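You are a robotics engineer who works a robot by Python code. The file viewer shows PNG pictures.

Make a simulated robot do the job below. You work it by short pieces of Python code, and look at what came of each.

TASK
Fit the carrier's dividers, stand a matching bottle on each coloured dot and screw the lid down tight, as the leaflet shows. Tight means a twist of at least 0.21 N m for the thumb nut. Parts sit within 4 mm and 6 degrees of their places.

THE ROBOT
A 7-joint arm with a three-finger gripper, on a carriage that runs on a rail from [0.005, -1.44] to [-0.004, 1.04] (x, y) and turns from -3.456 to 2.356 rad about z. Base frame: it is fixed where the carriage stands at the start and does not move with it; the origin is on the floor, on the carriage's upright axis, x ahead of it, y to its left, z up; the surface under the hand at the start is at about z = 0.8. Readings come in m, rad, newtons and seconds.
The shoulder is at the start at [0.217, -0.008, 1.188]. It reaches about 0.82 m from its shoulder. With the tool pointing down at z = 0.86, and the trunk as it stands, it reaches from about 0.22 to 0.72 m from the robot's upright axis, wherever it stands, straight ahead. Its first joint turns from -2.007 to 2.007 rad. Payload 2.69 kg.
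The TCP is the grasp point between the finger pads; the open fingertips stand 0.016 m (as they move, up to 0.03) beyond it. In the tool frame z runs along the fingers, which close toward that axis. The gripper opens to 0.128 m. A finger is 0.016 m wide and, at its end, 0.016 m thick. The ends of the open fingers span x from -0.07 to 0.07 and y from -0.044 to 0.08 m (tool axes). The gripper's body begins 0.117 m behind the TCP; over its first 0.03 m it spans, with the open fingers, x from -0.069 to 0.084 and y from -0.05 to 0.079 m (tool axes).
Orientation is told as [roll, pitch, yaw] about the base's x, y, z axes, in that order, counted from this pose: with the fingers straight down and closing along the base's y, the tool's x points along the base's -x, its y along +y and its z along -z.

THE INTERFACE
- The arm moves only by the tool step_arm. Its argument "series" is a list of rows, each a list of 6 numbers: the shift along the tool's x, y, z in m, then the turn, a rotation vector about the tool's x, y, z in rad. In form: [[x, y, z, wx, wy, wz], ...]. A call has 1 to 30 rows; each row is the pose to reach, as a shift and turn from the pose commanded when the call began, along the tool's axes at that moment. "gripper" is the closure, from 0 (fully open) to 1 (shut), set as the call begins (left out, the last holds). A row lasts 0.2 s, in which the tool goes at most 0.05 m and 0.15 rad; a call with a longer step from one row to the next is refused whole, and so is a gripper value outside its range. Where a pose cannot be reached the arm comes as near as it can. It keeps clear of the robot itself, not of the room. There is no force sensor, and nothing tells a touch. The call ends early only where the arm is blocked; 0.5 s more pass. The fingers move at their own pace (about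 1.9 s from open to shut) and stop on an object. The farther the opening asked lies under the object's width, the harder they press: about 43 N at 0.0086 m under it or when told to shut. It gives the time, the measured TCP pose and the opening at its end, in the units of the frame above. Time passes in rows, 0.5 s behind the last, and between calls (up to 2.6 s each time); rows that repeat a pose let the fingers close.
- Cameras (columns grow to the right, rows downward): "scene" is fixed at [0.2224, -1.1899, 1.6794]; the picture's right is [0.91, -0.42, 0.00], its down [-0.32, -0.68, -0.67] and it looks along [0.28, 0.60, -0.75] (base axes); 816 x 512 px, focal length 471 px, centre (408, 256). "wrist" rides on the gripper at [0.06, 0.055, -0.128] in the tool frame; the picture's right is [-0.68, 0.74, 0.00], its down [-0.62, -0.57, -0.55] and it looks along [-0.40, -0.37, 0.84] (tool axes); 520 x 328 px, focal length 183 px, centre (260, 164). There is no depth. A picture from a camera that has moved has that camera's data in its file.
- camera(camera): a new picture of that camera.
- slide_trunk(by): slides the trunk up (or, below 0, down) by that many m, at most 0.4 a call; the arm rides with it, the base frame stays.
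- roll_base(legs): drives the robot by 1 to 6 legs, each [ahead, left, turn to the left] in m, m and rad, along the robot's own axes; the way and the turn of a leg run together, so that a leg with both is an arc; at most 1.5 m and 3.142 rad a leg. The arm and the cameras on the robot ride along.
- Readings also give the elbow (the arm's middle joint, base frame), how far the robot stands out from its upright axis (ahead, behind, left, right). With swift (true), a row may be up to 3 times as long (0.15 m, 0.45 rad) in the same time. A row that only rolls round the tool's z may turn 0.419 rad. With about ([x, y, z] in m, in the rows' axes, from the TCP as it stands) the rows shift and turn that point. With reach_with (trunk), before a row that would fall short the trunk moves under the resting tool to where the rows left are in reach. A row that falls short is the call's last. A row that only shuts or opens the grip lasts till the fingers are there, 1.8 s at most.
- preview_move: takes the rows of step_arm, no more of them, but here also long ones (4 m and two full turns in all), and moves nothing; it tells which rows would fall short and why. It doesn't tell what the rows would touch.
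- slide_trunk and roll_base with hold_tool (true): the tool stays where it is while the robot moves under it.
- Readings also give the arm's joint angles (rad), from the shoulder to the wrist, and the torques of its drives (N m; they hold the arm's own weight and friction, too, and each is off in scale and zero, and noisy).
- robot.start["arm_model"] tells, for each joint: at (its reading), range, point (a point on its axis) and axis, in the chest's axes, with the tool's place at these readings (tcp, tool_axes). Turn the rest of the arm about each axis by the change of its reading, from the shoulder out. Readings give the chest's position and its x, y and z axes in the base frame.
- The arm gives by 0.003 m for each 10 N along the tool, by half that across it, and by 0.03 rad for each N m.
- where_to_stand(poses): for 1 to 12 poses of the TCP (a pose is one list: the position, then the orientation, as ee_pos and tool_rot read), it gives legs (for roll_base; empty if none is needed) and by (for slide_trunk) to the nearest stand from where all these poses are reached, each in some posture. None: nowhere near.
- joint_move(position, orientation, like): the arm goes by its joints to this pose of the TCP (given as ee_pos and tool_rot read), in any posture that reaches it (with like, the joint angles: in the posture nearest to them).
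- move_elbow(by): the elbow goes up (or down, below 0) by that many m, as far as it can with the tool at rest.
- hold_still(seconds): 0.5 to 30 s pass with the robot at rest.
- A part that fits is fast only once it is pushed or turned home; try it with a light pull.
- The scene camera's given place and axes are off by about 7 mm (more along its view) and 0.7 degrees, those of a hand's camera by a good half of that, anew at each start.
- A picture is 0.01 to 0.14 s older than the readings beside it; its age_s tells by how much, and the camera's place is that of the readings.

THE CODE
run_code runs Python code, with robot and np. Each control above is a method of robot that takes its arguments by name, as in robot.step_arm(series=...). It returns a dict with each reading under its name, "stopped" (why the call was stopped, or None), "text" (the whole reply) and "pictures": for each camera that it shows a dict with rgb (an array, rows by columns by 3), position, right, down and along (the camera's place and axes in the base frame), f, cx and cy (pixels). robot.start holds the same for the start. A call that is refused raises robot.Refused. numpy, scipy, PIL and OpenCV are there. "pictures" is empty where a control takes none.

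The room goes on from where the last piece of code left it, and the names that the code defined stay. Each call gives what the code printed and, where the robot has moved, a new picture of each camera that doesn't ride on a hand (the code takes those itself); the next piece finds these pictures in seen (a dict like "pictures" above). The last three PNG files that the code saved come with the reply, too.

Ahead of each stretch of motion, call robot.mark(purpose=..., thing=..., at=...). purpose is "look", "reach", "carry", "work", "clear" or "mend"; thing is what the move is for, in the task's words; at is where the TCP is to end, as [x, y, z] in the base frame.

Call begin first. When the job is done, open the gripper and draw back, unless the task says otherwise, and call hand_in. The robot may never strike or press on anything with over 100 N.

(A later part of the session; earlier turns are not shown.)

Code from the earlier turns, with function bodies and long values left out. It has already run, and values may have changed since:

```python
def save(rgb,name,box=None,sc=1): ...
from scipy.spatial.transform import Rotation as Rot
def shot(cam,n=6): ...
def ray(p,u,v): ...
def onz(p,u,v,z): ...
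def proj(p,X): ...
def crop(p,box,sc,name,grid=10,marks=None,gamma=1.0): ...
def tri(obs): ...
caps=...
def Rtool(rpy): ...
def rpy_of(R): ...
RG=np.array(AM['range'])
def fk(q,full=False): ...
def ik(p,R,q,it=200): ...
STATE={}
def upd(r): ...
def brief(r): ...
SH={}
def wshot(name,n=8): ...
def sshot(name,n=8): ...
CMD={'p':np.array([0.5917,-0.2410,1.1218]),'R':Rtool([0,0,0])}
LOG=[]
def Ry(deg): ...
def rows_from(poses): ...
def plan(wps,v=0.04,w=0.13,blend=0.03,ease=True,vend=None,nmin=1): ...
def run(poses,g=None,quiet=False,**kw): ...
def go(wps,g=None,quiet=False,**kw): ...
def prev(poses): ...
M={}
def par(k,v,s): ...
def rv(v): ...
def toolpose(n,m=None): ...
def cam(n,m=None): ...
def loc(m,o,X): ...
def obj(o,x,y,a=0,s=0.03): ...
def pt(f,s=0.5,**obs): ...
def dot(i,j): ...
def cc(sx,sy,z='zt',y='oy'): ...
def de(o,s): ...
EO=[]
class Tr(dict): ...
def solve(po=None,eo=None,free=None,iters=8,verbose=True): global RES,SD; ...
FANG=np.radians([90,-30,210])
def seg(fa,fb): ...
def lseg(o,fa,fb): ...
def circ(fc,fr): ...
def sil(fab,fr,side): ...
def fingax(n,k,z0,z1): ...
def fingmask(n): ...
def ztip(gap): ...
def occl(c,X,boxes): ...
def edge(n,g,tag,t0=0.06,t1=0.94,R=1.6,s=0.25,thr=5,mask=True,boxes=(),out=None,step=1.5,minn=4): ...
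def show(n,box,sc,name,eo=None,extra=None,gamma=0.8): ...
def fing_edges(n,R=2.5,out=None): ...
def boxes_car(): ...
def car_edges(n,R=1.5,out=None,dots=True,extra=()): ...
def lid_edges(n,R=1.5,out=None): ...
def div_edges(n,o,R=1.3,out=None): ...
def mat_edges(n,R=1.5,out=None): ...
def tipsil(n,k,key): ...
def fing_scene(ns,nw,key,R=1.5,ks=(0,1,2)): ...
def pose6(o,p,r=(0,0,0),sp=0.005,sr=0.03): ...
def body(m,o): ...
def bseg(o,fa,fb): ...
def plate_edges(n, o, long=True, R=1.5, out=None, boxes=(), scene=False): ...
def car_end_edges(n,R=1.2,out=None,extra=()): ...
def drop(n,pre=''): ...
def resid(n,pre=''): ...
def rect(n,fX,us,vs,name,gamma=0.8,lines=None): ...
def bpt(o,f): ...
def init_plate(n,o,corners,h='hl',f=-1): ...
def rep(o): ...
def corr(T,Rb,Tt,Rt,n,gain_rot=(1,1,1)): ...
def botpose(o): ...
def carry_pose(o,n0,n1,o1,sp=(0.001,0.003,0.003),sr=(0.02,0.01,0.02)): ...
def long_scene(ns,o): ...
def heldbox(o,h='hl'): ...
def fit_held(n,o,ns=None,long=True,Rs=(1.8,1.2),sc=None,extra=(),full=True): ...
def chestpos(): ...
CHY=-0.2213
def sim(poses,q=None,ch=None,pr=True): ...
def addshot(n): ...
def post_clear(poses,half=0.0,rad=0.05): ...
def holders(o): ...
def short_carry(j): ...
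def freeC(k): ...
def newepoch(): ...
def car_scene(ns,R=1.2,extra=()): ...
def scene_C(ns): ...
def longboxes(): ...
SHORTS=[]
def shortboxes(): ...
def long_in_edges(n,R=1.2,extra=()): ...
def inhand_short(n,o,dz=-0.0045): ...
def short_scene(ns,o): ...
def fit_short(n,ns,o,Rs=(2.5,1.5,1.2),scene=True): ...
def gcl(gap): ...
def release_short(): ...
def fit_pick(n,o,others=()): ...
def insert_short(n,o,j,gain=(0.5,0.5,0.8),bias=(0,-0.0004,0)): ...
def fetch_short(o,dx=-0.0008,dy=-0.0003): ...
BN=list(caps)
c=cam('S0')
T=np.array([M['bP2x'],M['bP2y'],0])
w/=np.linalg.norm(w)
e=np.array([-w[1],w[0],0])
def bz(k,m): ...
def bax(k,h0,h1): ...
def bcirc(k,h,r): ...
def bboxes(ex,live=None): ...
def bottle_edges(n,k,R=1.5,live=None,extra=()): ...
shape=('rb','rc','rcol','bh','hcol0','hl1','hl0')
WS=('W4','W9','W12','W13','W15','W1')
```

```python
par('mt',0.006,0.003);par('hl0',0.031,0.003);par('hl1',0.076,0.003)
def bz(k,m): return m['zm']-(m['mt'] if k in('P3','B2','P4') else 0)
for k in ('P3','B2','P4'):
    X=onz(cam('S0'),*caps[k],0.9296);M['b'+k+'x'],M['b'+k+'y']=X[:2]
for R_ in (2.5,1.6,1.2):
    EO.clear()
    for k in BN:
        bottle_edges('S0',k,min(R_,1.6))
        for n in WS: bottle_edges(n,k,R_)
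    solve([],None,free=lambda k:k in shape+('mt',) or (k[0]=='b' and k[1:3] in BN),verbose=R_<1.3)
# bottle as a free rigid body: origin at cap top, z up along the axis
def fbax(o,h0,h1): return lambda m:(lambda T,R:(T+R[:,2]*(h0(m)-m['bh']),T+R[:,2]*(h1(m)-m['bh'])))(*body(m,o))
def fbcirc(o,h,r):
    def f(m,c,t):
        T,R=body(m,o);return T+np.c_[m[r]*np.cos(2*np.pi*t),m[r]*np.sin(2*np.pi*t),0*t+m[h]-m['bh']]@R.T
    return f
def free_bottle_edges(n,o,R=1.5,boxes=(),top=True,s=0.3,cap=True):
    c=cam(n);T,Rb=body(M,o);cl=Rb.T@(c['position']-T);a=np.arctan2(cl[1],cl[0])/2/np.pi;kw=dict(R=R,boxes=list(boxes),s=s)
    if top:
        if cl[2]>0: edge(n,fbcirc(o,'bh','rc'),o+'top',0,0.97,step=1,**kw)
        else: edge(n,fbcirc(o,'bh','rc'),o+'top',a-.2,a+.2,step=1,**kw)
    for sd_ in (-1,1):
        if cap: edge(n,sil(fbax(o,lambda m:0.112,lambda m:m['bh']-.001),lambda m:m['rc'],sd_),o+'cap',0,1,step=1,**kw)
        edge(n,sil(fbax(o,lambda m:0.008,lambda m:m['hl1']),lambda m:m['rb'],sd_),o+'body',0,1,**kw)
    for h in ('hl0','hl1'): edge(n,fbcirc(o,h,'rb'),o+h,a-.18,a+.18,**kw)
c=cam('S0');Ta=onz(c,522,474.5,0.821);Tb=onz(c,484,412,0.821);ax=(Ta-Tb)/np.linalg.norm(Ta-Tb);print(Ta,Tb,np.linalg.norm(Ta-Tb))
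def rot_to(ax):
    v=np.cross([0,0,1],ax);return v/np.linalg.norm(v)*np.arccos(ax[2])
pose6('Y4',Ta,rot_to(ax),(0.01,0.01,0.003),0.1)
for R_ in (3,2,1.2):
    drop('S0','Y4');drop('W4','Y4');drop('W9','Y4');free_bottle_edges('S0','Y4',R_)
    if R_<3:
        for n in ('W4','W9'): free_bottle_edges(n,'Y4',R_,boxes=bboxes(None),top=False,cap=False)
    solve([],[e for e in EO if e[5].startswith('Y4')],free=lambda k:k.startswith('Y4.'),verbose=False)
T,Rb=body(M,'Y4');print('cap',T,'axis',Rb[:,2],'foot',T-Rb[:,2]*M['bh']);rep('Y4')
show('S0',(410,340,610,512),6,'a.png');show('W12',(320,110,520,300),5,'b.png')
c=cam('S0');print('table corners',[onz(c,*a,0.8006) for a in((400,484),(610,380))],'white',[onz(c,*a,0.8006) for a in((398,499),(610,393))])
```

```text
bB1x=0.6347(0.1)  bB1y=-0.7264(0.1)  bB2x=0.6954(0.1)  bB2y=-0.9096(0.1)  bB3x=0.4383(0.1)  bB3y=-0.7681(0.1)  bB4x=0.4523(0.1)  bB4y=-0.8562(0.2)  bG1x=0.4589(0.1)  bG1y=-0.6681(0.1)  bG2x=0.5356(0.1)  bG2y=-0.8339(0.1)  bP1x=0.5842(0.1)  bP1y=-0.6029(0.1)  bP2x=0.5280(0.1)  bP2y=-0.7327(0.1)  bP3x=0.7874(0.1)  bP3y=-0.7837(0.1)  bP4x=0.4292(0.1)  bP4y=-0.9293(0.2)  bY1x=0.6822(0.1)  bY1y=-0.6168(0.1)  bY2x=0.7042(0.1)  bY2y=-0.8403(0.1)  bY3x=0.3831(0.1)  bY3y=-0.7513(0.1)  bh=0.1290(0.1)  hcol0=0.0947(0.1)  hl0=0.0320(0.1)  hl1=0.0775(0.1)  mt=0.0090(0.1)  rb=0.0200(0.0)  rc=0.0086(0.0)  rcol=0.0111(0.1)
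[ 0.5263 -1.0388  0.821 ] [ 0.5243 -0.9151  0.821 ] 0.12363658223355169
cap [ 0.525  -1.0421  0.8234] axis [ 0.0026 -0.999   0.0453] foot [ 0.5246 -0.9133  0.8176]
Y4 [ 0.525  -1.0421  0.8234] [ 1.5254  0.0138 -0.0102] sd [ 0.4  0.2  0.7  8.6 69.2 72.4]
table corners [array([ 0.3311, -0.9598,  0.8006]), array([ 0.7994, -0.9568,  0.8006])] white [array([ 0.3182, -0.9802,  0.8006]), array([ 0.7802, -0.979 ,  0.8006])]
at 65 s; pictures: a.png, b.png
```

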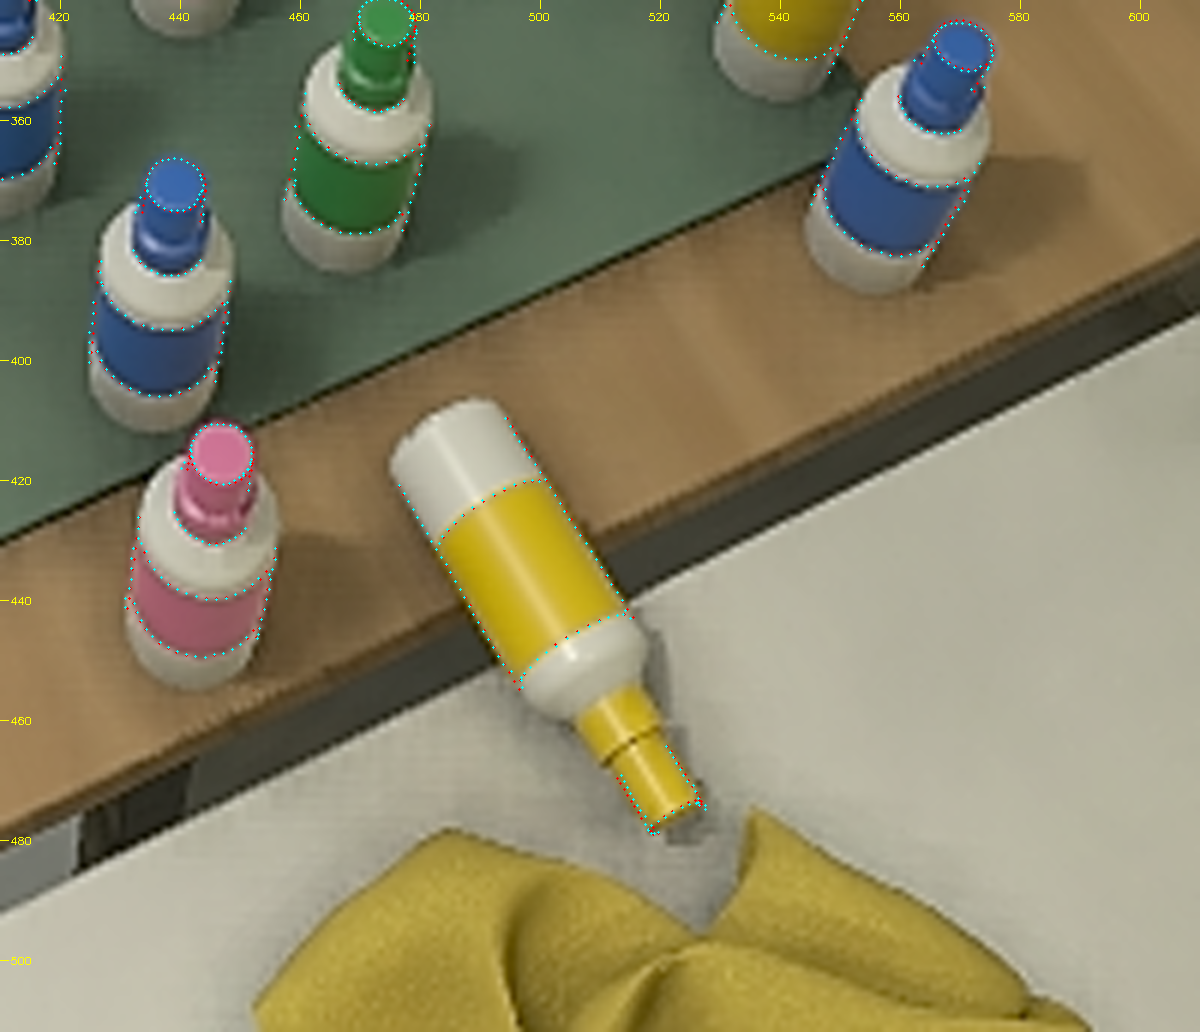

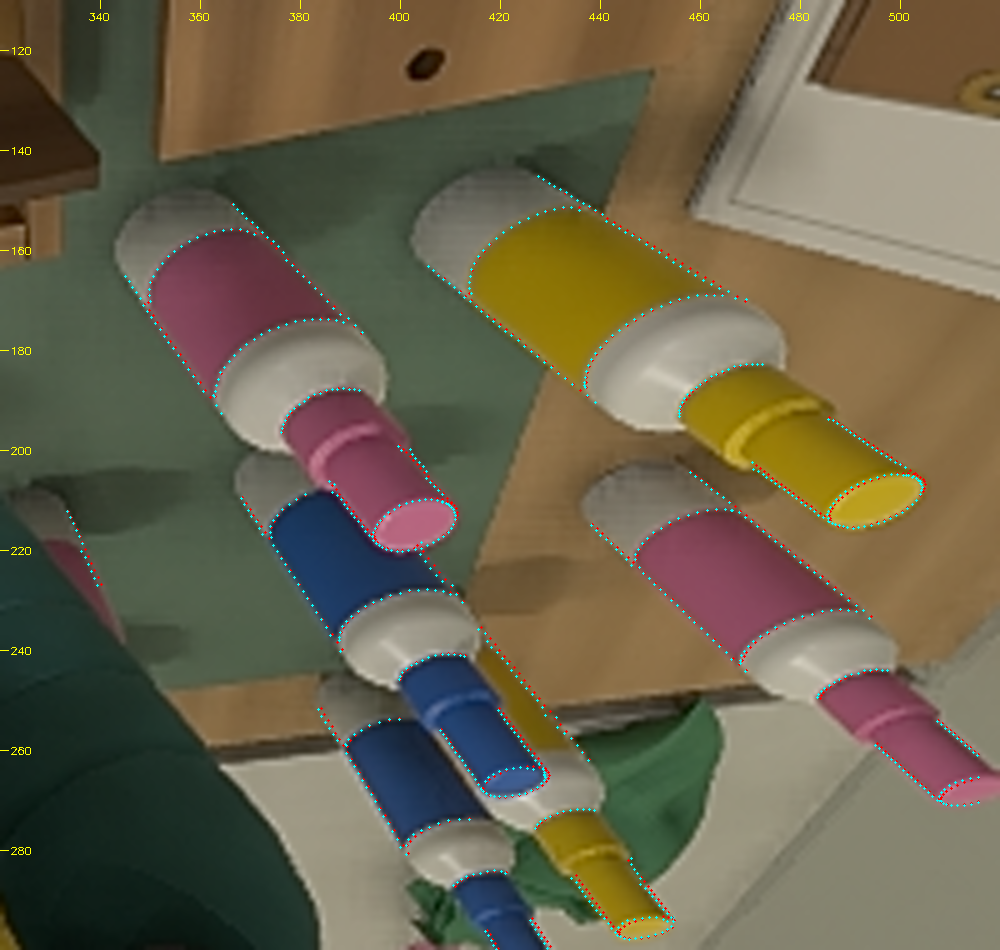

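```python
dz_=0.809-M['zm']
for k in ('bh','hcol0','hl0','hl1'): M[k]-=dz_
M['zm']=0.809
def Rfrom(z,top,finger):
    """tool axes with tool z along z and the given finger on the side 'top'"""
    z=np.array(z,float);z/=np.linalg.norm(z);top=np.array(top,float);top-=z*(top@z);top/=np.linalg.norm(top);a=FANG[finger]
    x=top*np.cos(a)-np.cross(z,top)*np.sin(a);return np.c_[x,np.cross(z,x),z]
def follow(poses,q,ch):
    Q=[];E=0
    for p,R in poses:
        q,e=ik(np.array(p)-ch,R,q,25);Q.append(q);E=max(E,e)
    return np.array(Q),E
def interp(a,b,n):
    d=Rot.from_matrix(b[1]@a[1].T).as_rotvec()
    return [(np.array(a[0])+(np.array(b[0])-a[0])*s,rv(d*s)@a[1]) for s in np.arange(1,n+1)/n]
def margin(Q): return np.minimum(Q-RG[:,0],RG[:,1]-Q).min(0)
pk=np.array([0.525,-1.03,0.836])
for fing in (0,1,2):
  for yb,cell,az in [(-0.78,(0.494,-0.368),-90),(-0.6,(0.494,-0.368),-90),(-0.6,(0.494,-0.368),-60),(-0.78,(0.494,-0.368),0),(-0.78,(0.494,-0.518),0),(-0.9,(0.494,-0.518),0),(-0.9,(0.494,-0.518),20),(-0.9,(0.394,-0.518),0),(-1.0,(0.394,-0.518),20),(-1.0,(0.394,-0.518),45),(-0.78,(0.394,-0.368),0),(-0.78,(0.394,-0.368),20),(-0.78,(0.394,-0.368),40),(-0.9,(0.394,-0.368),45)]:
    ch=np.array([0,yb,1.208]);Rp=Rfrom([0,0,-1],[0,-1,0],fing)
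    q,e=ik(pk-ch,Rtool([0,0,0]),np.array([0.1,0.1,0.9,1.8,-0.1,0.4,-0.4]))
    yaw=rpy_of(Rp)[2];outs=[]
    for q7 in (q[6]-yaw-2*np.pi,q[6]-yaw,q[6]-yaw+2*np.pi):
        if abs(q7)>3.0: continue
        qq=q.copy();qq[6]=q7
        z=np.array([np.cos(np.radians(az)),np.sin(np.radians(az)),0]);Rf=Rfrom(z,[0,0,1],fing);pf=np.r_[cell,0.934]-0.014*z
        path=interp((pk,Rp),(pk+[0,0,0.15],Rp),3)+interp((pk+[0,0,0.15],Rp),(pf+[0,0,0.12],Rf),14)+interp((pf+[0,0,0.12],Rf),(pf,Rf),3)
        Q,E=follow(path,qq,ch)
        print(fing,yb,cell,az,'err',round(E,3),'q7',round(q7,2),'end',Q[-1].round(2),'minmargin',margin(Q).min().round(2),'step',np.abs(np.diff(Q,axis=0)).max().round(2))
```

```text
0 -0.78 (0.494, -0.368) -90 err 0.844 q7 2.5 end [-1.03 -0.02  2.08  0.41 -2.86  2.86 -0.2 ] minmargin 0.0 step 1.65
0 -0.6 (0.494, -0.368) -90 err 0.591 q7 2.12 end [-0.9   0.01  2.04  0.38 -2.86  2.86  0.63] minmargin 0.0 step 1.86
0 -0.6 (0.494, -0.368) -60 err 0.256 q7 2.12 end [-1.67  0.84  2.03  0.21 -2.21  2.28  3.  ] minmargin 0.0 step 0.89
0 -0.78 (0.494, -0.368) 0 err 0.55 q7 2.5 end [-1.95  1.35  1.48  1.58 -2.82  1.66  3.  ] minmargin 0.0 step 0.83
0 -0.78 (0.494, -0.518) 0 err 0.588 q7 2.5 end [-1.95  2.14  0.81  2.57 -2.86  1.26  3.  ] minmargin 0.0 step 0.87
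0 -0.9 (0.494, -0.518) 0 err 0.552 q7 2.77 end [-1.95  1.42  1.41  1.77 -2.86  1.7   3.  ] minmargin 0.0 step 0.85
0 -0.9 (0.494, -0.518) 20 err 0.681 q7 2.77 end [-1.95  2.36  1.57  0.57 -2.24  0.18  3.  ] minmargin 0.0 step 0.81
0 -0.9 (0.394, -0.518) 0 err 0.528 q7 2.77 end [-1.95  1.32  1.37  2.07 -2.84  1.86  3.  ] minmargin 0.0 step 0.78
0 -0.78 (0.394, -0.368) 0 err 0.525 q7 2.5 end [-1.95  1.31  1.34  2.   -2.75  1.73  3.  ] minmargin 0.0 step 0.94
0 -0.78 (0.394, -0.368) 20 err 0.06 q7 2.5 end [-1.93  0.96  1.64  2.02  1.78 -2.63  2.98] minmargin 0.0 step 0.56
0 -0.78 (0.394, -0.368) 40 err 0.157 q7 2.5 end [ 0.46 -2.14  1.58  1.68  1.65 -2.    2.33] minmargin 0.0 step 0.84
0 -0.9 (0.394, -0.368) 45 err 0.019 q7 2.77 end [-1.87  1.08  1.59  1.87  0.94 -2.44  2.51] minmargin 0.0 step 0.65
1 -0.78 (0.494, -0.368) -90 err 0.429 q7 -1.69 end [-1.13  0.06  1.96  0.21 -2.86  2.85 -3.  ] minmargin 0.0 step 1.95
1 -0.6 (0.494, -0.368) -90 err 0.404 q7 -2.07 end [-0.92  0.01  1.97  0.38 -2.86  2.86 -2.93] minmargin 0.0 step 1.59
1 -0.6 (0.494, -0.368) -60 err 0.0 q7 -2.07 end [-1.16  0.17  1.72  0.98 -1.92  2.2  -0.65] minmargin 0.22 step 0.55
1 -0.78 (0.494, -0.368) 0 err 0.002 q7 -1.69 end [-1.87  0.92  1.59  1.55 -2.8   1.91 -0.09] minmargin 0.0 step 0.83
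1 -0.78 (0.494, -0.518) 0 err 0.184 q7 -1.69 end [-1.07 -0.03  1.74  2.17 -2.86  2.43  0.3 ] minmargin 0.0 step 1.29
1 -0.9 (0.494, -0.518) 0 err 0.021 q7 -1.42 end [-1.81  0.9   1.58  1.7  -2.86  2.03 -0.05] minmargin 0.0 step 0.65
1 -0.9 (0.494, -0.518) 20 err 0.241 q7 -1.42 end [-0.63 -0.78  1.65  2.04 -2.86  2.31  0.17] minmargin 0.0 step 1.48
1 -0.9 (0.394, -0.518) 0 err 0.0 q7 -1.42 end [-1.91  0.72  1.59  1.85 -2.63  2.07  0.1 ] minmargin 0.0 step 0.67
1 -1.0 (0.394, -0.518) 20 err 0.021 q7 -1.19 end [-1.48  0.1   1.61  1.93 -2.86  2.21  0.08] minmargin 0.0 step 0.71
1 -1.0 (0.394, -0.518) 45 err 0.312 q7 -1.19 end [ 0.15 -1.82  1.58  1.66 -2.86  2.   -0.06] minmargin 0.0 step 1.62
1 -0.78 (0.394, -0.368) 0 err 0.009 q7 -1.69 end [-1.9   0.67  1.58  1.74 -2.56  2.    0.04] minmargin 0.0 step 0.84
1 -0.78 (0.394, -0.368) 20 err 0.059 q7 -1.69 end [-1.93  0.96  1.64  2.02  1.78 -2.63 -1.21] minmargin 0.0 step 0.57
1 -0.78 (0.394, -0.368) 40 err 0.159 q7 -1.69 end [ 0.46 -2.14  1.58  1.68  1.65 -2.   -1.86] minmargin 0.0 step 0.86
1 -0.9 (0.394, -0.368) 45 err 0.019 q7 -1.42 end [-1.87  1.08  1.59  1.87  0.94 -2.44 -1.68] minmargin 0.0 step 0.66
2 -0.78 (0.494, -0.368) -90 err 0.84 q7 0.4 end [-1.09  0.07  2.16  0.2  -2.86  2.86 -2.36] minmargin 0.0 step 2.0
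2 -0.6 (0.494, -0.368) -90 err 0.59 q7 0.02 end [-0.9   0.01  2.04  0.38 -2.86  2.86 -1.46] minmargin 0.0 step 1.94
2 -0.6 (0.494, -0.368) -60 err 0.0 q7 0.02 end [-1.16  0.17  1.72  0.98 -1.92  2.2   1.44] minmargin 0.22 step 0.55
2 -0.78 (0.494, -0.368) 0 err 0.002 q7 0.4 end [-1.87  0.92  1.59  1.55 -2.8   1.91  2.  ] minmargin 0.0 step 0.83
2 -0.78 (0.494, -0.518) 0 err 0.184 q7 0.4 end [-1.07 -0.03  1.74  2.18 -2.86  2.43  2.4 ] minmargin 0.0 step 1.29
2 -0.9 (0.494, -0.518) 0 err 0.021 q7 0.67 end [-1.81  0.9   1.58  1.7  -2.86  2.03  2.05] minmargin 0.0 step 0.65
2 -0.9 (0.494, -0.518) 20 err 0.242 q7 0.67 end [-0.63 -0.78  1.65  2.05 -2.86  2.31  2.26] minmargin 0.0 step 1.49
2 -0.9 (0.394, -0.518) 0 err 0.0 q7 0.67 end [-1.92  0.72  1.59  1.85 -2.63  2.07  2.2 ] minmargin 0.0 step 0.67
2 -1.0 (0.394, -0.518) 20 err 0.021 q7 0.91 end [-1.48  0.1   1.61  1.93 -2.86  2.21  2.18] minmargin 0.0 step 0.71
2 -1.0 (0.394, -0.518) 45 err 0.312 q7 0.91 end [ 0.15 -1.82  1.58  1.66 -2.86  2.    2.03] minmargin 0.0 step 1.61
2 -0.78 (0.394, -0.368) 0 err 0.009 q7 0.4 end [-1.9   0.67  1.58  1.74 -2.56  2.    2.13] minmargin 0.0 step 0.84
2 -0.78 (0.394, -0.368) 20 err 0.059 q7 0.4 end [-1.93  0.96  1.64  2.02  1.78 -2.63  0.89] minmargin 0.0 step 0.56
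2 -0.78 (0.394, -0.368) 40 err 0.158 q7 0.4 end [ 0.46 -2.14  1.58  1.68  1.65 -2.    0.24] minmargin 0.0 step 0.85
2 -0.9 (0.394, -0.368) 45 err 0.019 q7 0.67 end [-1.87  1.08  1.59  1.87  0.94 -2.44  0.41] minmargin 0.0 step 0.66
at 65 s; pictures: none, as the robot has not moved
```

```python
# height of the collar step
par('hcol',0.106,0.003)
for R_ in (2,1.2):
    EO.clear()
    for n,k in (('W12','Y1'),('W12','P1'),('W4','G1'),('W4','P2'),('W13','Y1'),('W13','P1')):
        c=cam(n);a=np.arctan2(c['position'][1]-M['b'+k+'y'],c['position'][0]-M['b'+k+'x'])/2/np.pi
        edge(n,bcirc(k,'hcol','rcol'),k+'step',a-.18,a+.18,R=R_,step=1)
    solve([],None,free=lambda k:k=='hcol')
print({k:round(float(M[k]),4) for k in shape})
LIVE={k:np.array([M['b'+k+'x'],M['b'+k+'y'],bz(k,M)]) for k in BN}   # standing bottles: foot
PLACED={}
def cellpos(i,j): return loc(M,'C',[i*0.05,j*0.05,M['zf']])
def obstacles(ex=None):
    O=[]
    for k,p in list(LIVE.items())+list(PLACED.items()):
        if k==ex: continue
        O+=[(p[0],p[1],0.02,p[2]+0.086),(p[0],p[1],0.011,p[2]+M['bh'])]
    for s in (-1,1):
        p=loc(M,'C',[0,s*M['py'],0]);O.append((p[0],p[1],0.007,M['zst']))
    return np.array(O)
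def dense(poses,start=None):
    P=np.array([CMD['p'] if start is None else start]+[p for p,R in poses])
    return np.vstack([a+np.outer(np.linspace(0,1,8),b-a) for a,b in zip(P[:-1],P[1:])])
GZ=0.011   # TCP above the cap top when gripped
def clear_of(P,ex,held):
    O=obstacles(ex);dxy=np.hypot(P[:,None,0]-O[:,0],P[:,None,1]-O[:,1])-O[:,2]
    def gap(rad,zb):
        a=dxy-rad;b=zb[:,None]-O[:,3];return np.where((a>0)&(b>0),np.hypot(a,b),np.maximum(a,b)).min(1)
    g=np.minimum(gap(0.033,P[:,2]-0.03),gap(0.045,P[:,2]+0.0))
    if held:
        zb=P[:,2]-GZ-M['bh'];g=np.minimum(g,gap(0.02,zb))
        for cx,cy,hx,hy,zt in ((M['Cx'],M['Cy'],0.082,0.111,0.878),(M['Dx'],M['Dy'],0.072,0.138,0.83),(M['Dx'],M['Dy'],0.01,0.06,0.87)):
            a=np.hypot(np.maximum(abs(P[:,0]-cx)-hx,0),np.maximum(abs(P[:,1]-cy)-hy,0))-0.02;b=zb-zt
            g=np.minimum(g,np.where((a>0)&(b>0),np.hypot(a,b),np.maximum(a,b)))
    return g
def route(goal,Rg_,ex,held,need=0.013,up=0.02,rmax=0.715,v=0.045):
    """lowest rounded arch from the present pose to the goal that keeps clear of everything"""
    p0=CMD['p'].copy();R0=CMD['R'];best=None;d=goal[:2]-p0[:2];L=np.linalg.norm(d);nrm=np.array([-d[1],d[0]])/L
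    base=np.array([0,CHY])
    for z1 in np.arange(p0[2]+up,1.145,0.015):
      for z2 in sorted(set([goal[2]+0.022]+list(np.arange(goal[2]+0.022,1.145,0.015)))):
        for side in (0,0.03,-0.03,0.06,-0.06,0.09,-0.09):
            w=[np.r_[p0[:2],z1],np.r_[p0[:2]+d/2+nrm*side,max(z1,z2)+0.005],np.r_[goal[:2],z2],goal]
            P=np.array([p0]+w);cost=np.linalg.norm(np.diff(P,axis=0),axis=1).sum()+0.3*abs(side)
            if best is None: best=[]
            best.append((cost,w))
    best.sort(key=lambda a:a[0])
    for cost,w in best:
        def ok(P,need):
            g=clear_of(P,ex,held);da=np.linalg.norm(P[:,:2]-p0[:2],axis=1);db=np.linalg.norm(P[:,:2]-goal[:2],axis=1)
            g0=min(g[0],need)-0.001;g1=min(g[-1],need)-0.001
            lim=np.minimum(np.minimum(need,g0+da*0.8),g1+db*0.8)
            return (g>=lim).all(),g
        P=np.array([p0]+w);P=np.vstack([a+np.outer(np.linspace(0,1,20),b-a) for a,b in zip(P[:-1],P[1:])])
        if not ok(P,need)[0]: continue
        if np.linalg.norm(w[1][:2]-base)>rmax: continue
        pl=plan([(w[0],R0),(w[1],rv(Rot.from_matrix(Rg_@R0.T).as_rotvec()/2)@R0),(w[2],Rg_),(goal,Rg_)],v=v,blend=0.03)
        o,g=ok(dense(pl),need)
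        if o: print('route',np.round(w[:3],3).tolist(),'rows',len(pl),'clear',round(g.min(),4));return pl
    raise Exception('no route')
RB=Ry(30);GO=gcl(0.034)
c=cam('S0');print('leaflet',onz(c,508,274,0.8),onz(c,433.4,172.6,0.8))
```

```text
hcol=0.1051(0.1)
hcol=0.1051(0.1)
{'rb': 0.02, 'rc': 0.0086, 'rcol': 0.0111, 'bh': 0.1266, 'hcol0': 0.0923, 'hl1': 0.0751, 'hl0': 0.0296}
leaflet [ 0.764  -0.6338  0.8   ] [ 0.7763 -0.2097  0.8   ]
at 65 s; pictures: none, as the robot has not moved
```

```python
release_short()
def griptcp(k): return LIVE[k]+[0,0,M['bh']+GZ]
robot.mark(purpose='reach',thing='yellow bottle',at=list(griptcp('Y1')))
pl=plan([([0.47,-0.395,0.975],Ry(-50)),([0.60,-0.39,1.0],Ry(15))],blend=0.03);print(post_clear(pl,rad=0.045))
r=run(pl,g=GO)
def roll(dy,**kw):
    global CHY
    a=dict(STATE);ca=np.array(robot.camera(camera='wrist')['pictures']['wrist']['position'])
    h=STATE['robot x, y, heading'][2]
    r=upd(robot.roll_base(legs=[[0,float(dy),0]],**kw));cb=np.array(robot.camera(camera='wrist')['pictures']['wrist']['position'])
    d=np.array([np.array(r['ee_pos'])-a['ee_pos'],np.array(r['chest position'])-a['chest position'],cb-ca]);print('moved',d,r['stopped']);brief(r)
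    if kw.get('hold_tool'): CHY+=d[1,1]
    else: CMD['p']=CMD['p']+[0,d[:,1].mean(),0];CHY+=d[:,1].mean()
    return r
r=roll(-0.225)
W20=wshot('W20');addshot('W20')
def fit_tool(n,Rs=(3,1.8,1.2),ks=None,lid=True):
    newepoch()
    for R_ in Rs:
        EO.clear()
        for k in (ks or LIVE): bottle_edges(n,k,R_,live=list(LIVE))
        if lid: lid_edges(n,R_)
        solve([],None,free=lambda k:k.startswith(n+'.'),verbose=False)
    t,R=toolpose(n);print('tool',t,'minus cmd mm',((t-CMD['p'])*1000).round(1),'rot',(Rot.from_matrix(R@CMD['R'].T).as_rotvec()*1000).round(1));return t-CMD['p']
e=fit_tool('W20');show('W20',(0,0,520,328),3,'a.png')
```

```text
t 66.7 pos [ 0.4445 -0.3894  0.9296] rot [-0.002 -0.005 -1.051] gap 0.0154 stop None
  q [ 0.134  0.436  0.578  2.349 -0.075  0.244  0.431] tau [  1.41  -0.28 -11.4   -3.34   0.23   0.09  -0.1 ] base [0.0034, -0.2184, 0.001] chest [0.0011, -0.2209, 1.2076]
  err mm [0.5 1.2 0.9] mrad [-3.3  3.4 -3.7]
[0.0572 0.0182]
t 69.6 pos [ 0.6014 -0.3892  0.9992] rot [-0.005  0.     0.264] gap 0.034 stop None
  q [ 0.3   -0.002  0.689  1.604 -0.267  0.99  -0.824] tau [  1.43  -0.26 -16.05  -6.03   0.2    0.09  -0.09] base [0.0034, -0.2185, 0.001] chest [0.0009, -0.2209, 1.2076]
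  err mm [ 1.4  0.8 -0.8] mrad [-4.8 -1.3  2.2]
moved [[-0.0006 -0.2242  0.0015]
 [ 0.0016 -0.2266  0.0006]
 [ 0.0003 -0.2252  0.0012]] None
t 71.8 pos [ 0.6008 -0.6134  1.0007] rot [0.    0.001 0.263] gap 0.034 stop None
  q [ 0.302  0.     0.688  1.604 -0.265  0.991 -0.827] tau [  1.06   0.15 -16.35  -5.87   0.22   0.03   0.02] base [0.003, -0.4454, -0.002] chest [0.0025, -0.4475, 1.2082]
tool [ 0.6017 -0.6135  1.    ] minus cmd mm [ 1.7  1.8 -0. ] rot [-0.8  0.2  0.5]
at 72 s; pictures: scene, a.png
```

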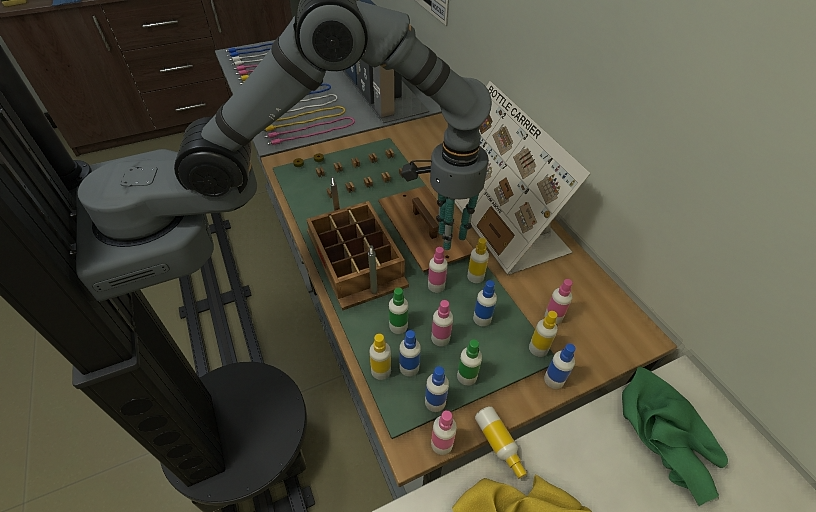

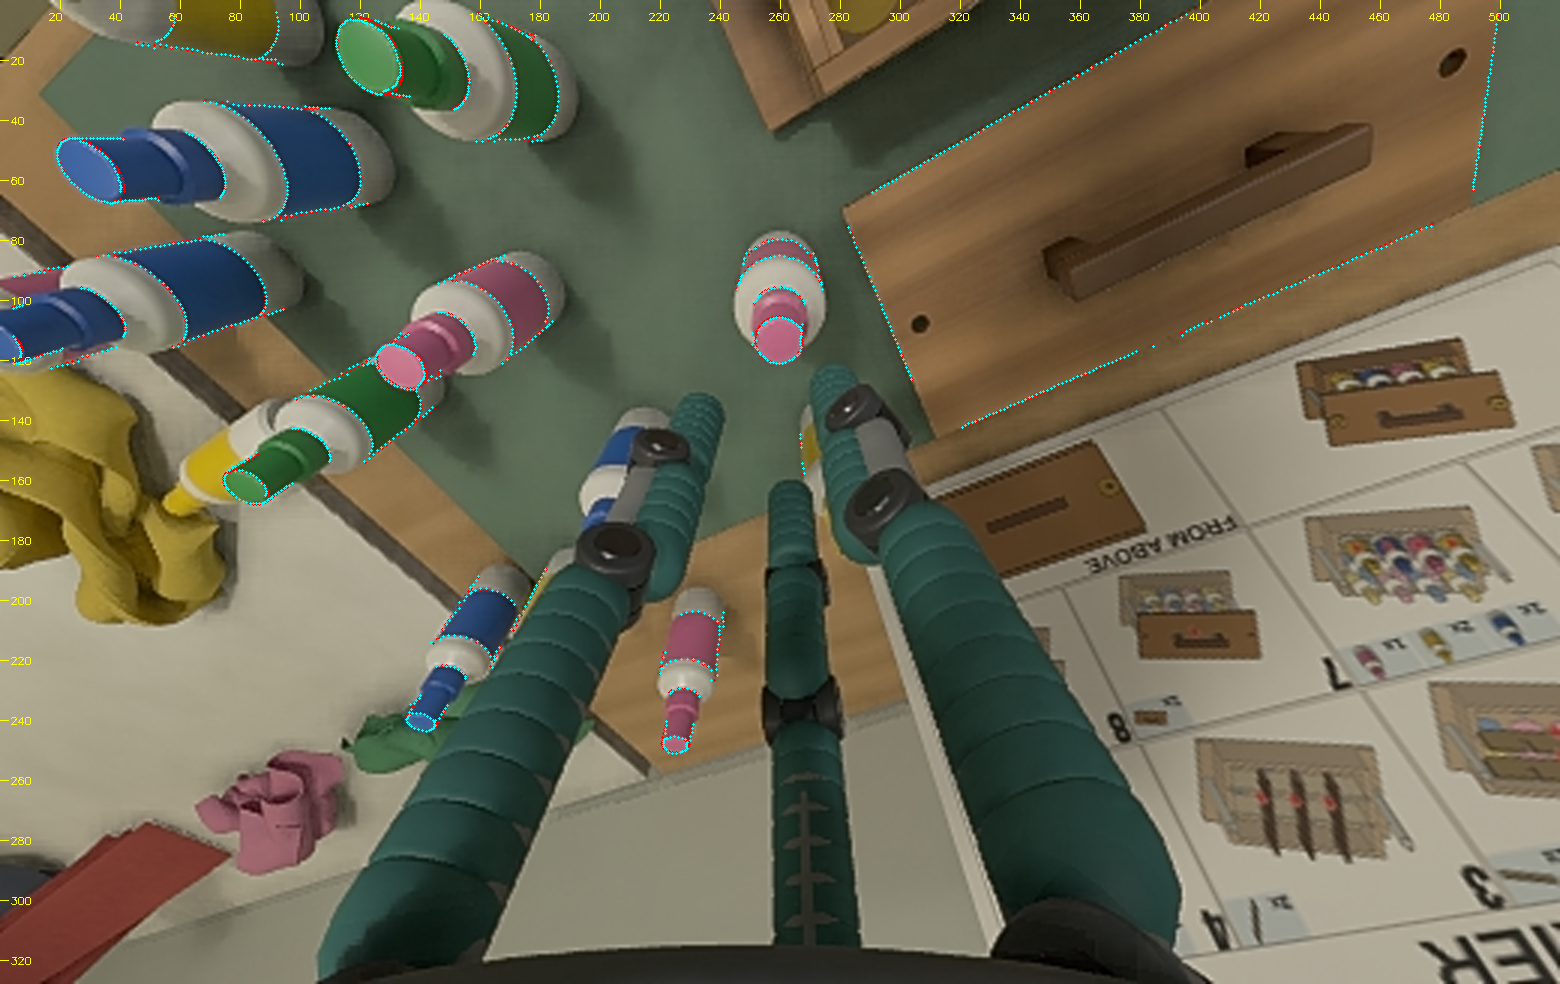

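```python
CMD['p']=CMD['p']+[0.0011,0.0013,0]
COL={'Y':'yellow','B':'blue','P':'pink'}
def pick(k,first=False):
    g=griptcp(k);robot.mark(purpose='reach',thing=COL[k[0]]+' bottle',at=list(g))
    if first: pl=plan([(g+[0,0,0.05],RB),(g,RB)],blend=0.025)
    else: pl=route(g,RB,k,False,up=0.04)
    r=run(pl,g=GO)
    assert np.linalg.norm(np.array(r['ee_pos'])-g)<0.004
    r=run([(CMD['p'],CMD['R'])],g=gcl(0.009),quiet=True);print('gap',r['finger_gap'],r['ee_pos'])
    assert 0.012<r['finger_gap']<0.019
HOV=0.878+0.007+M['bh']+GZ
def carry(k,i,j):
    c=cellpos(i,j);robot.mark(purpose='carry',thing=COL[k[0]]+' bottle',at=list(c+[0,0,M['bh']+GZ]))
    pl=route(np.r_[c[:2],HOV],RB,k,True,up=0.03)
    del LIVE[k]
    return run(pl)
pick('Y1',True)
W21=wshot('W21');addshot('W21')
carry('Y1',1,1.5)
W22=wshot('W22');addshot('W22');S22=sshot('S22')
crop(W22,(100,0,420,240),5,'c.png',20,gamma=0.8);crop(S22,(295,130,420,315),6,'b.png',10,gamma=0.75)
```

```text
t 73.4 pos [ 0.682  -0.6173  0.9458] rot [0.001 0.001 0.526] gap 0.034 stop None
  q [ 0.307 -0.049  1.065  1.051 -0.332  1.206 -1.114] tau [  0.72   0.07 -19.97  -6.4    0.41   0.06  -0.01] base [0.003, -0.4456, -0.002] chest [0.0026, -0.448, 1.2082]
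  err mm [-0.2 -0.5 -0.8] mrad [0.4 1.4 2.4]
gap 0.008 [0.6828, -0.6165, 0.9462]
Traceback (most recent call last):
  File "code47", line 18, in <module>
    pick('Y1',True)
    ~~~~^^^^^^^^^^^
  File "code47", line 11, in pick
    assert 0.012<r['finger_gap']<0.019
           ^^^^^^^^^^^^^^^^^^^^^^^^^^^
AssertionError
at 74 s; pictures: scene
```

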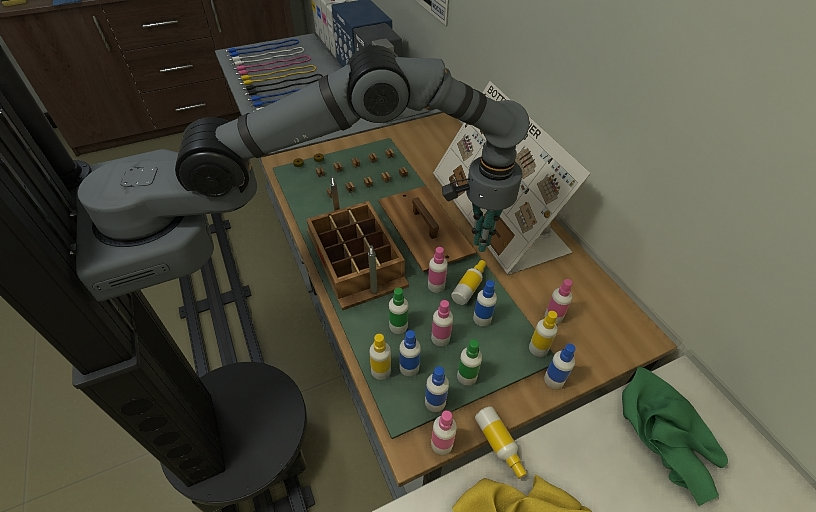

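```python
W21=wshot('W21');addshot('W21');S21=sshot('S21')
crop(W21,(100,0,420,240),5,'c.png',20,gamma=0.8);crop(S21,(410,190,530,340),8,'b.png',10,gamma=0.75)
for l in LOG[-3:]: print(l[0],l[1],l[3]['ee_pos'],l[3]['finger_gap'],l[3]['joint torques'])
crop(dict(rgb=np.asarray(seen['scene']['rgb'],float)),(410,190,530,340),8,'a.png',10,gamma=0.75)
```

```text
69.6 [ 0.6  -0.39  1.  ] [0.6014, -0.3892, 0.9992] 0.034 [1.43, -0.26, -16.05, -6.03, 0.2, 0.09, -0.09]
73.4 [ 0.6822 -0.6168  0.9466] [0.682, -0.6173, 0.9458] 0.034 [0.72, 0.07, -19.97, -6.4, 0.41, 0.06, -0.01]
74.1 [ 0.6822 -0.6168  0.9466] [0.6828, -0.6165, 0.9462] 0.008 [1.15, 0.21, -20.04, -6.27, 0.27, 0.09, -0.03]
at 74 s; pictures: c.png, b.png, a.png
```

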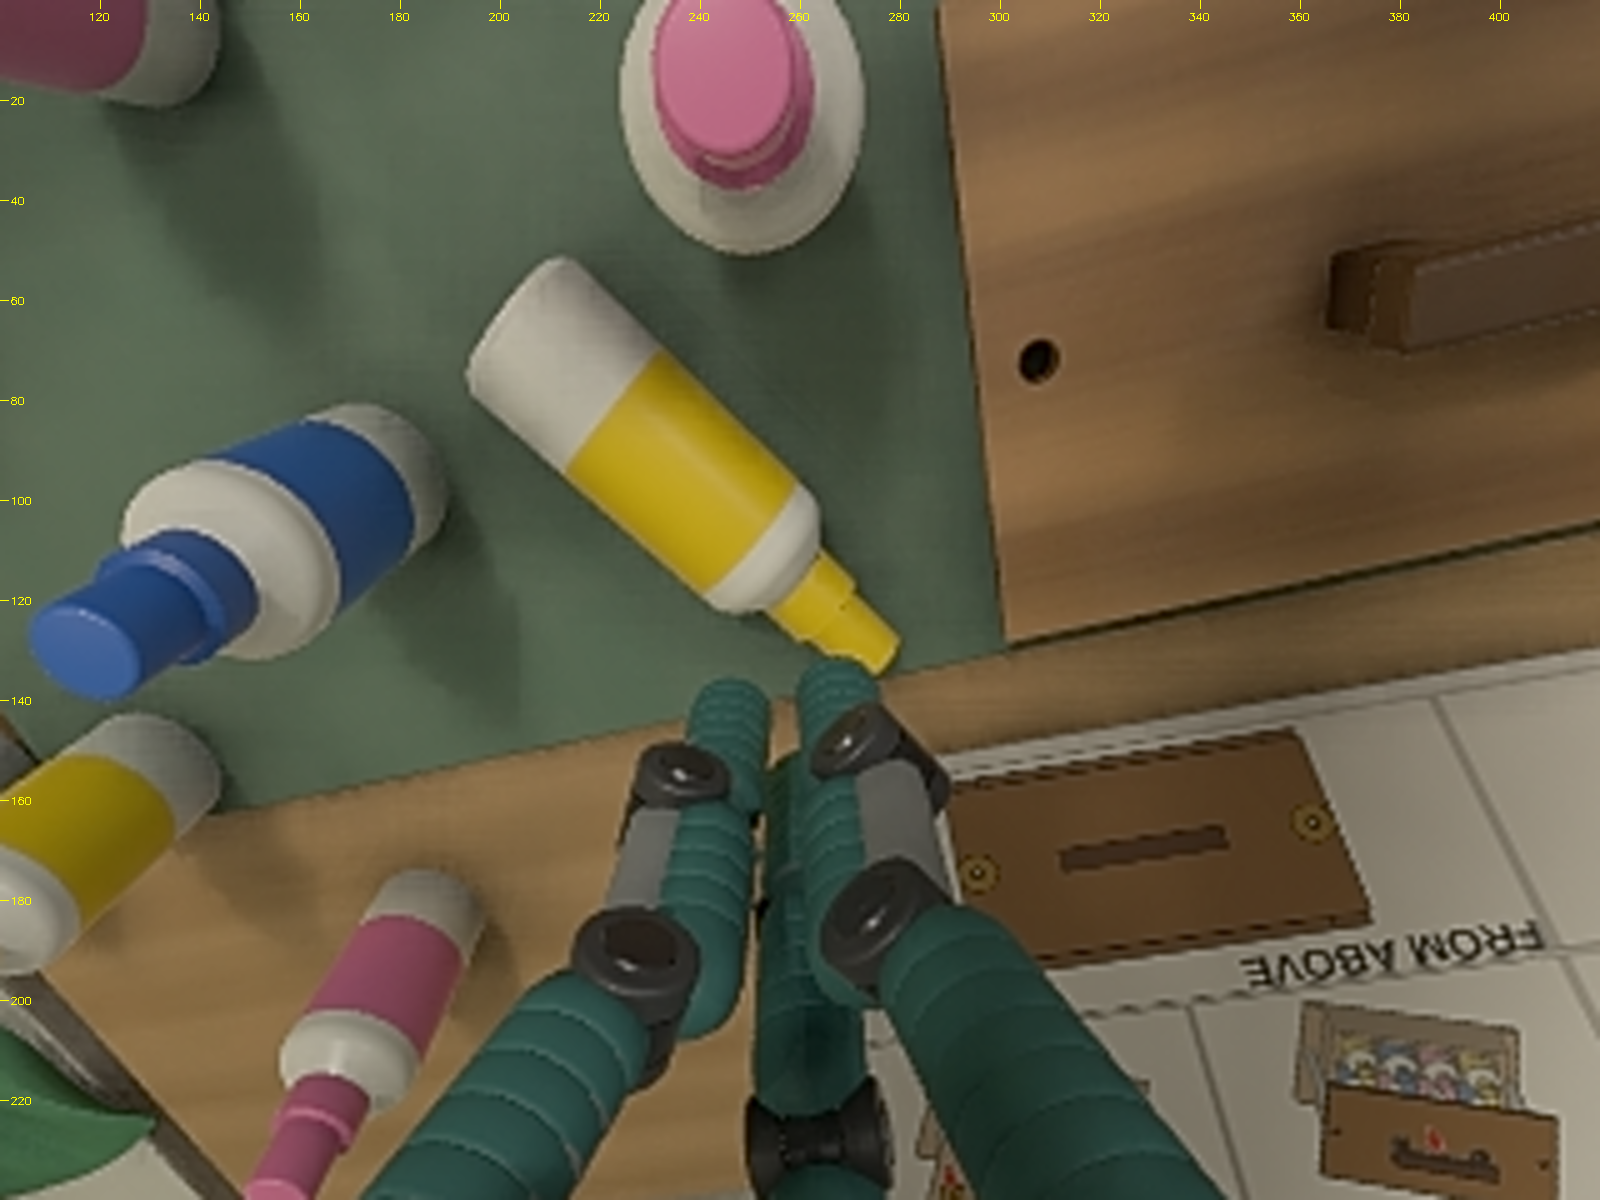

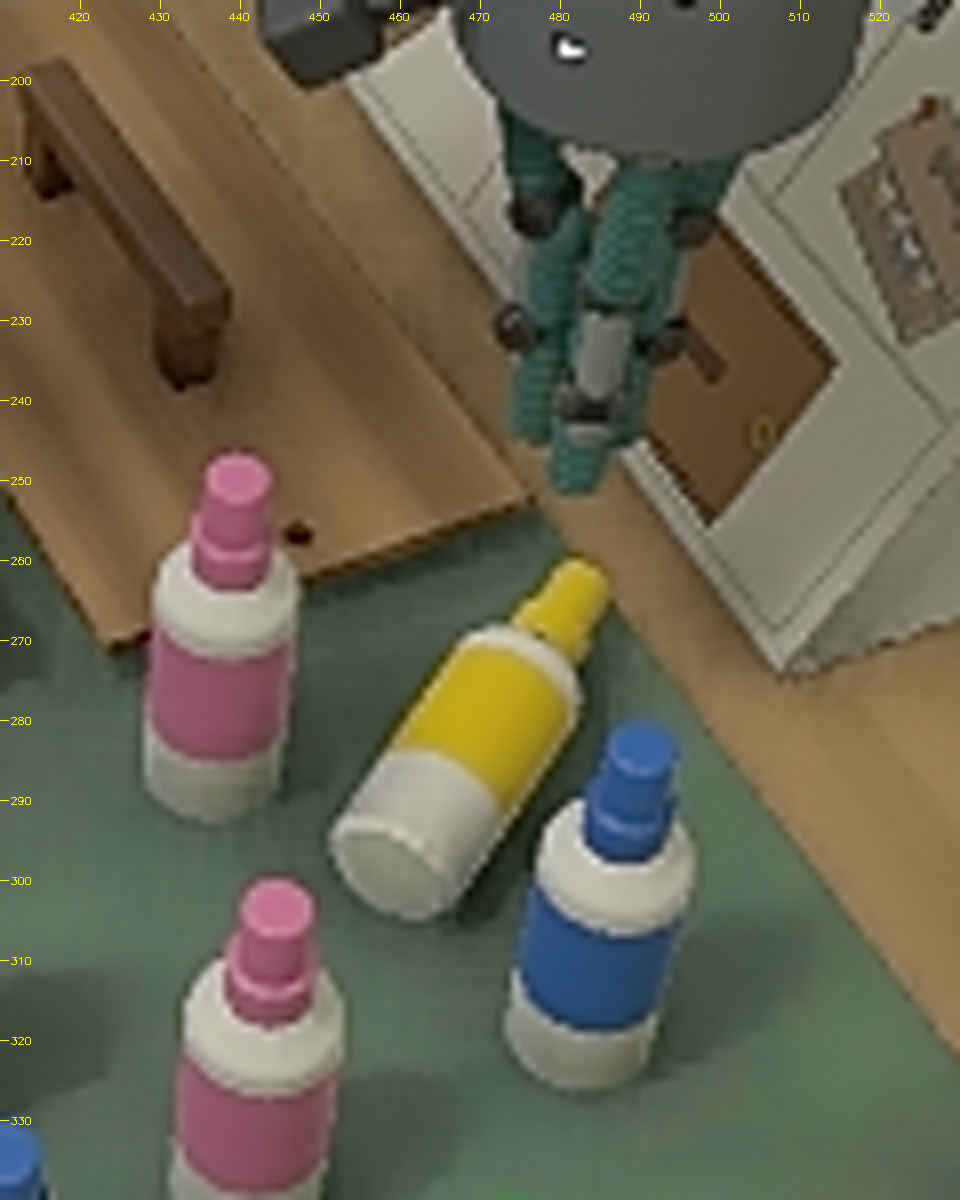

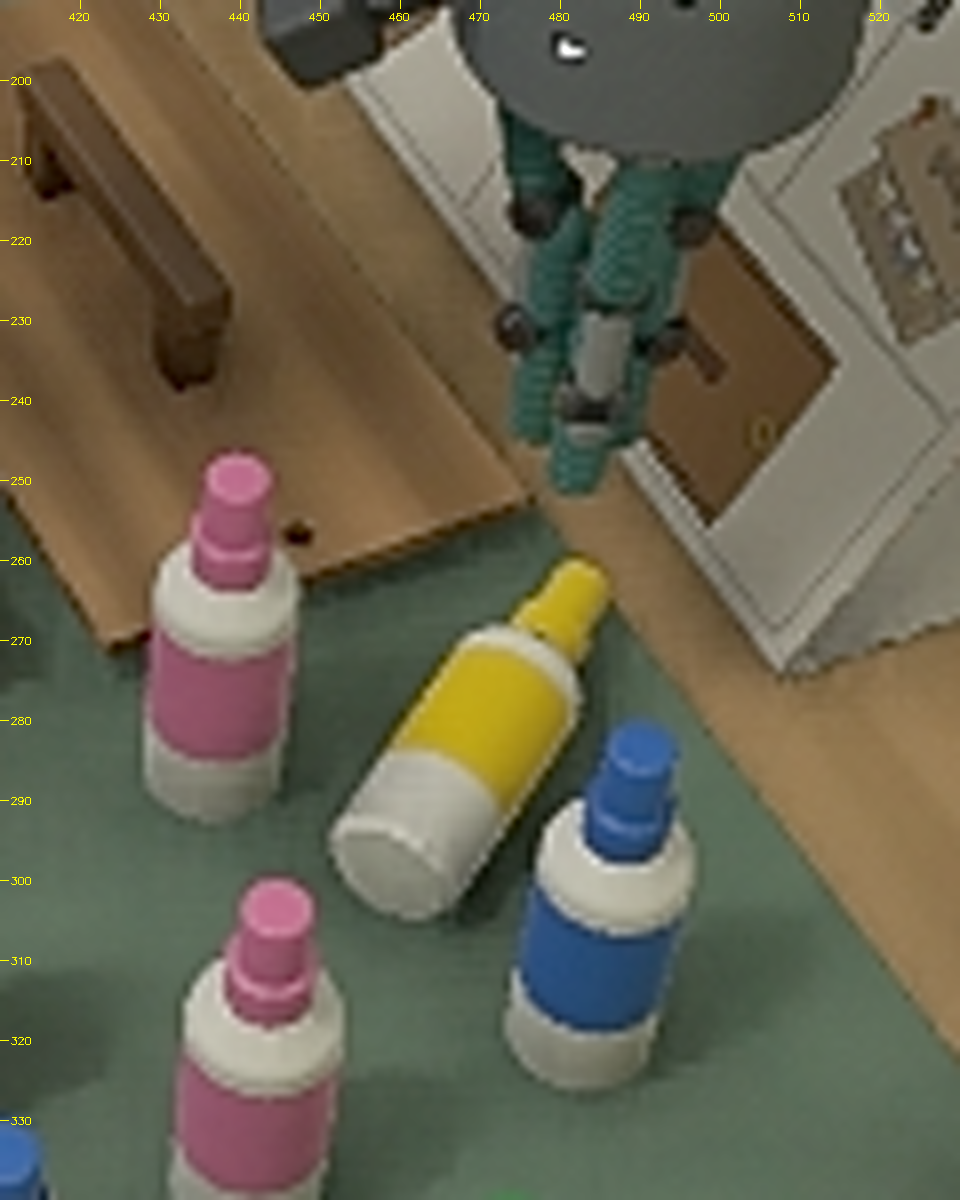

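```python
def lagged(P,tau=0.2,order=1,dt=0.02):
    P=np.array(P);T=np.arange(len(P))*0.2;t=np.arange(0,T[-1]+1.2,dt)
    U=np.stack([np.interp(t,T,P[:,i]) for i in range(P.shape[1])],1)
    for _ in range(order):
        a=1-np.exp(-dt/(tau/order));X=np.empty_like(U);x=U[0].copy()
        for i,u in enumerate(U): x+=a*(u-x);X[i]=x
        U=X
    return U
keep=dict(CMD);CMD['p']=np.array([0.6011,-0.614,1.0]);CMD['R']=Ry(15);g=np.array([0.6822,-0.6168,0.9466])
pl=plan([(g+[0,0,0.05],RB),(g,RB)],blend=0.025);P=np.array([CMD['p']]+[p for p,R in pl]);CMD.update(keep);print(P)
for tau,o in ((0.01,1),(0.2,2),(0.2,1),(0.25,1)):
    X=lagged(P,tau,o);i=np.argmax(X[:,2]<0.9656);print(tau,o,'short of the cap by mm',((g-X[i])[:2]*1000).round(1))
del LIVE['Y1']
e=fit_tool('W21')
Ta=tri([(cam('W21'),277,131),(cam('S21'),482.5,263.5)])[0];Tb=tri([(cam('W21'),202,62),(cam('S21'),458.5,298.5)])[0];ax=(Ta-Tb)/np.linalg.norm(Ta-Tb);print(Ta,Tb)
pose6('Y1L',Ta,rot_to(ax),(0.01,0.01,0.003),0.1)
for R_ in (3,2,1.2):
    EO.clear();free_bottle_edges('S21','Y1L',R_,top=False);free_bottle_edges('W21','Y1L',R_)
    solve([],None,free=lambda k:k.startswith('Y1L.'),verbose=False)
T,Rb=body(M,'Y1L');print('cap',T,'axis',Rb[:,2],'foot',T-Rb[:,2]*M['bh'])
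show('W21',(150,20,330,170),7,'a.png')
```

```text
[[ 0.6011 -0.614   1.    ]
 [ 0.6183 -0.6146  0.9993]
 [ 0.6495 -0.6157  0.998 ]
 [ 0.6778 -0.6166  0.988 ]
 [ 0.6822 -0.6168  0.9576]
 [ 0.6822 -0.6168  0.9466]]
0.01 1 short of the cap by mm [ 0.9 -0. ]
0.2 2 short of the cap by mm [ 3.4 -0.1]
0.2 1 short of the cap by mm [ 5.9 -0.2]
0.25 1 short of the cap by mm [ 7.4 -0.3]
code12:10: RuntimeWarning: invalid value encountered in sqrt
  n=w*r/D+side*np.cross(d,w)*np.sqrt(1-(r/D)**2)
Traceback (most recent call last):
  File "code49", line 15, in <module>
    e=fit_tool('W21')
  File "code46", line 22, in fit_tool
    for k in (ks or LIVE): bottle_edges(n,k,R_,live=list(LIVE))
                           ~~~~~~~~~~~~^^^^^^^^^^^^^^^^^^^^^^^^
  File "code42", line 13, in bottle_edges
    edge(n,sil(bax(k,lambda m:0.008,lambda m:m['hl1']),lambda m:m['rb'],sd_),k+'body',0,1,R=R,boxes=B,s=s)
    ~~~~^^^^^^^^^^^^^^^^^^^^^^^^^^^^^^^^^^^^^^^^^^^^^^^^^^^^^^^^^^^^^^^^^^^^^^^^^^^^^^^^^^^^^^^^^^^^^^^^^^
  File "code12", line 47, in edge
    t=np.linspace(t0,t1,int(np.clip(L/step,5,120)));X=g(M,c,t);uv=proj(c,X);tg=proj(c,g(M,c,t+1e-4))-uv;tg/=np.linalg.norm(tg,axis=1)[:,None];nr=np.c_[-tg[:,1],tg[:,0]]
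                        ~~~^^^^^^^^^^^^^^^^^^^^^^^
ValueError: cannot convert float NaN to integer
at 74 s; pictures: none, as the robot has not moved
```

```python
for l in LOG[-2:]: print(l[0],l[3]['joint angles'],l[3]['tool_rot'],l[3]['chest position'],l[3]['elbow'])
_edge=edge
def edge(n,g,*a,**k):
    with np.errstate(invalid='ignore'):
        if not np.isfinite(g(M,cam(n),np.array([0.,0.5]))).all(): return
    return _edge(n,g,*a,**k)
e=fit_tool('W21')
Ta=tri([(cam('W21'),277,131),(cam('S21'),482.5,263.5)])[0];Tb=tri([(cam('W21'),202,62),(cam('S21'),458.5,298.5)])[0];ax=(Ta-Tb)/np.linalg.norm(Ta-Tb);print(Ta,Tb)
pose6('Y1L',Ta,rot_to(ax),(0.01,0.01,0.003),0.1)
for R_ in (3,2,1.2):
    EO.clear();free_bottle_edges('S21','Y1L',R_,top=False);free_bottle_edges('W21','Y1L',R_)
    solve([],None,free=lambda k:k.startswith('Y1L.'),verbose=False)
T,Rb=body(M,'Y1L');print('cap',T,'axis',Rb[:,2],'foot',T-Rb[:,2]*M['bh'])
show('W21',(150,20,330,170),7,'a.png')
d=np.abs(SH['S21']['rgb']-SH['S19']['rgb']).max(2);save(np.dstack([np.clip(d*4,0,255)]*3),'b.png',(330,170,640,500),3)
```

```text
73.4 [0.307, -0.049, 1.065, 1.051, -0.332, 1.206, -1.114] [0.001, 0.001, 0.526] [0.0026, -0.448, 1.2082] [0.4741, -0.56, 1.3187]
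74.1 [0.307, -0.049, 1.066, 1.045, -0.332, 1.21, -1.115] [0.001, 0.001, 0.526] [0.0026, -0.448, 1.2082] [0.4737, -0.564, 1.3157]
tool [ 0.6827 -0.617   0.9457] minus cmd mm [ 0.5 -0.2 -0.9] rot [ 0.5 -0.3  1.8]
[ 0.7117 -0.5958  0.8238] [ 0.6041 -0.6684  0.8315]
cap [ 0.7105 -0.5982  0.8281] axis [ 0.8287  0.5596 -0.0084] foot [ 0.6055 -0.669   0.8292]
at 74 s; pictures: a.png, b.png
```

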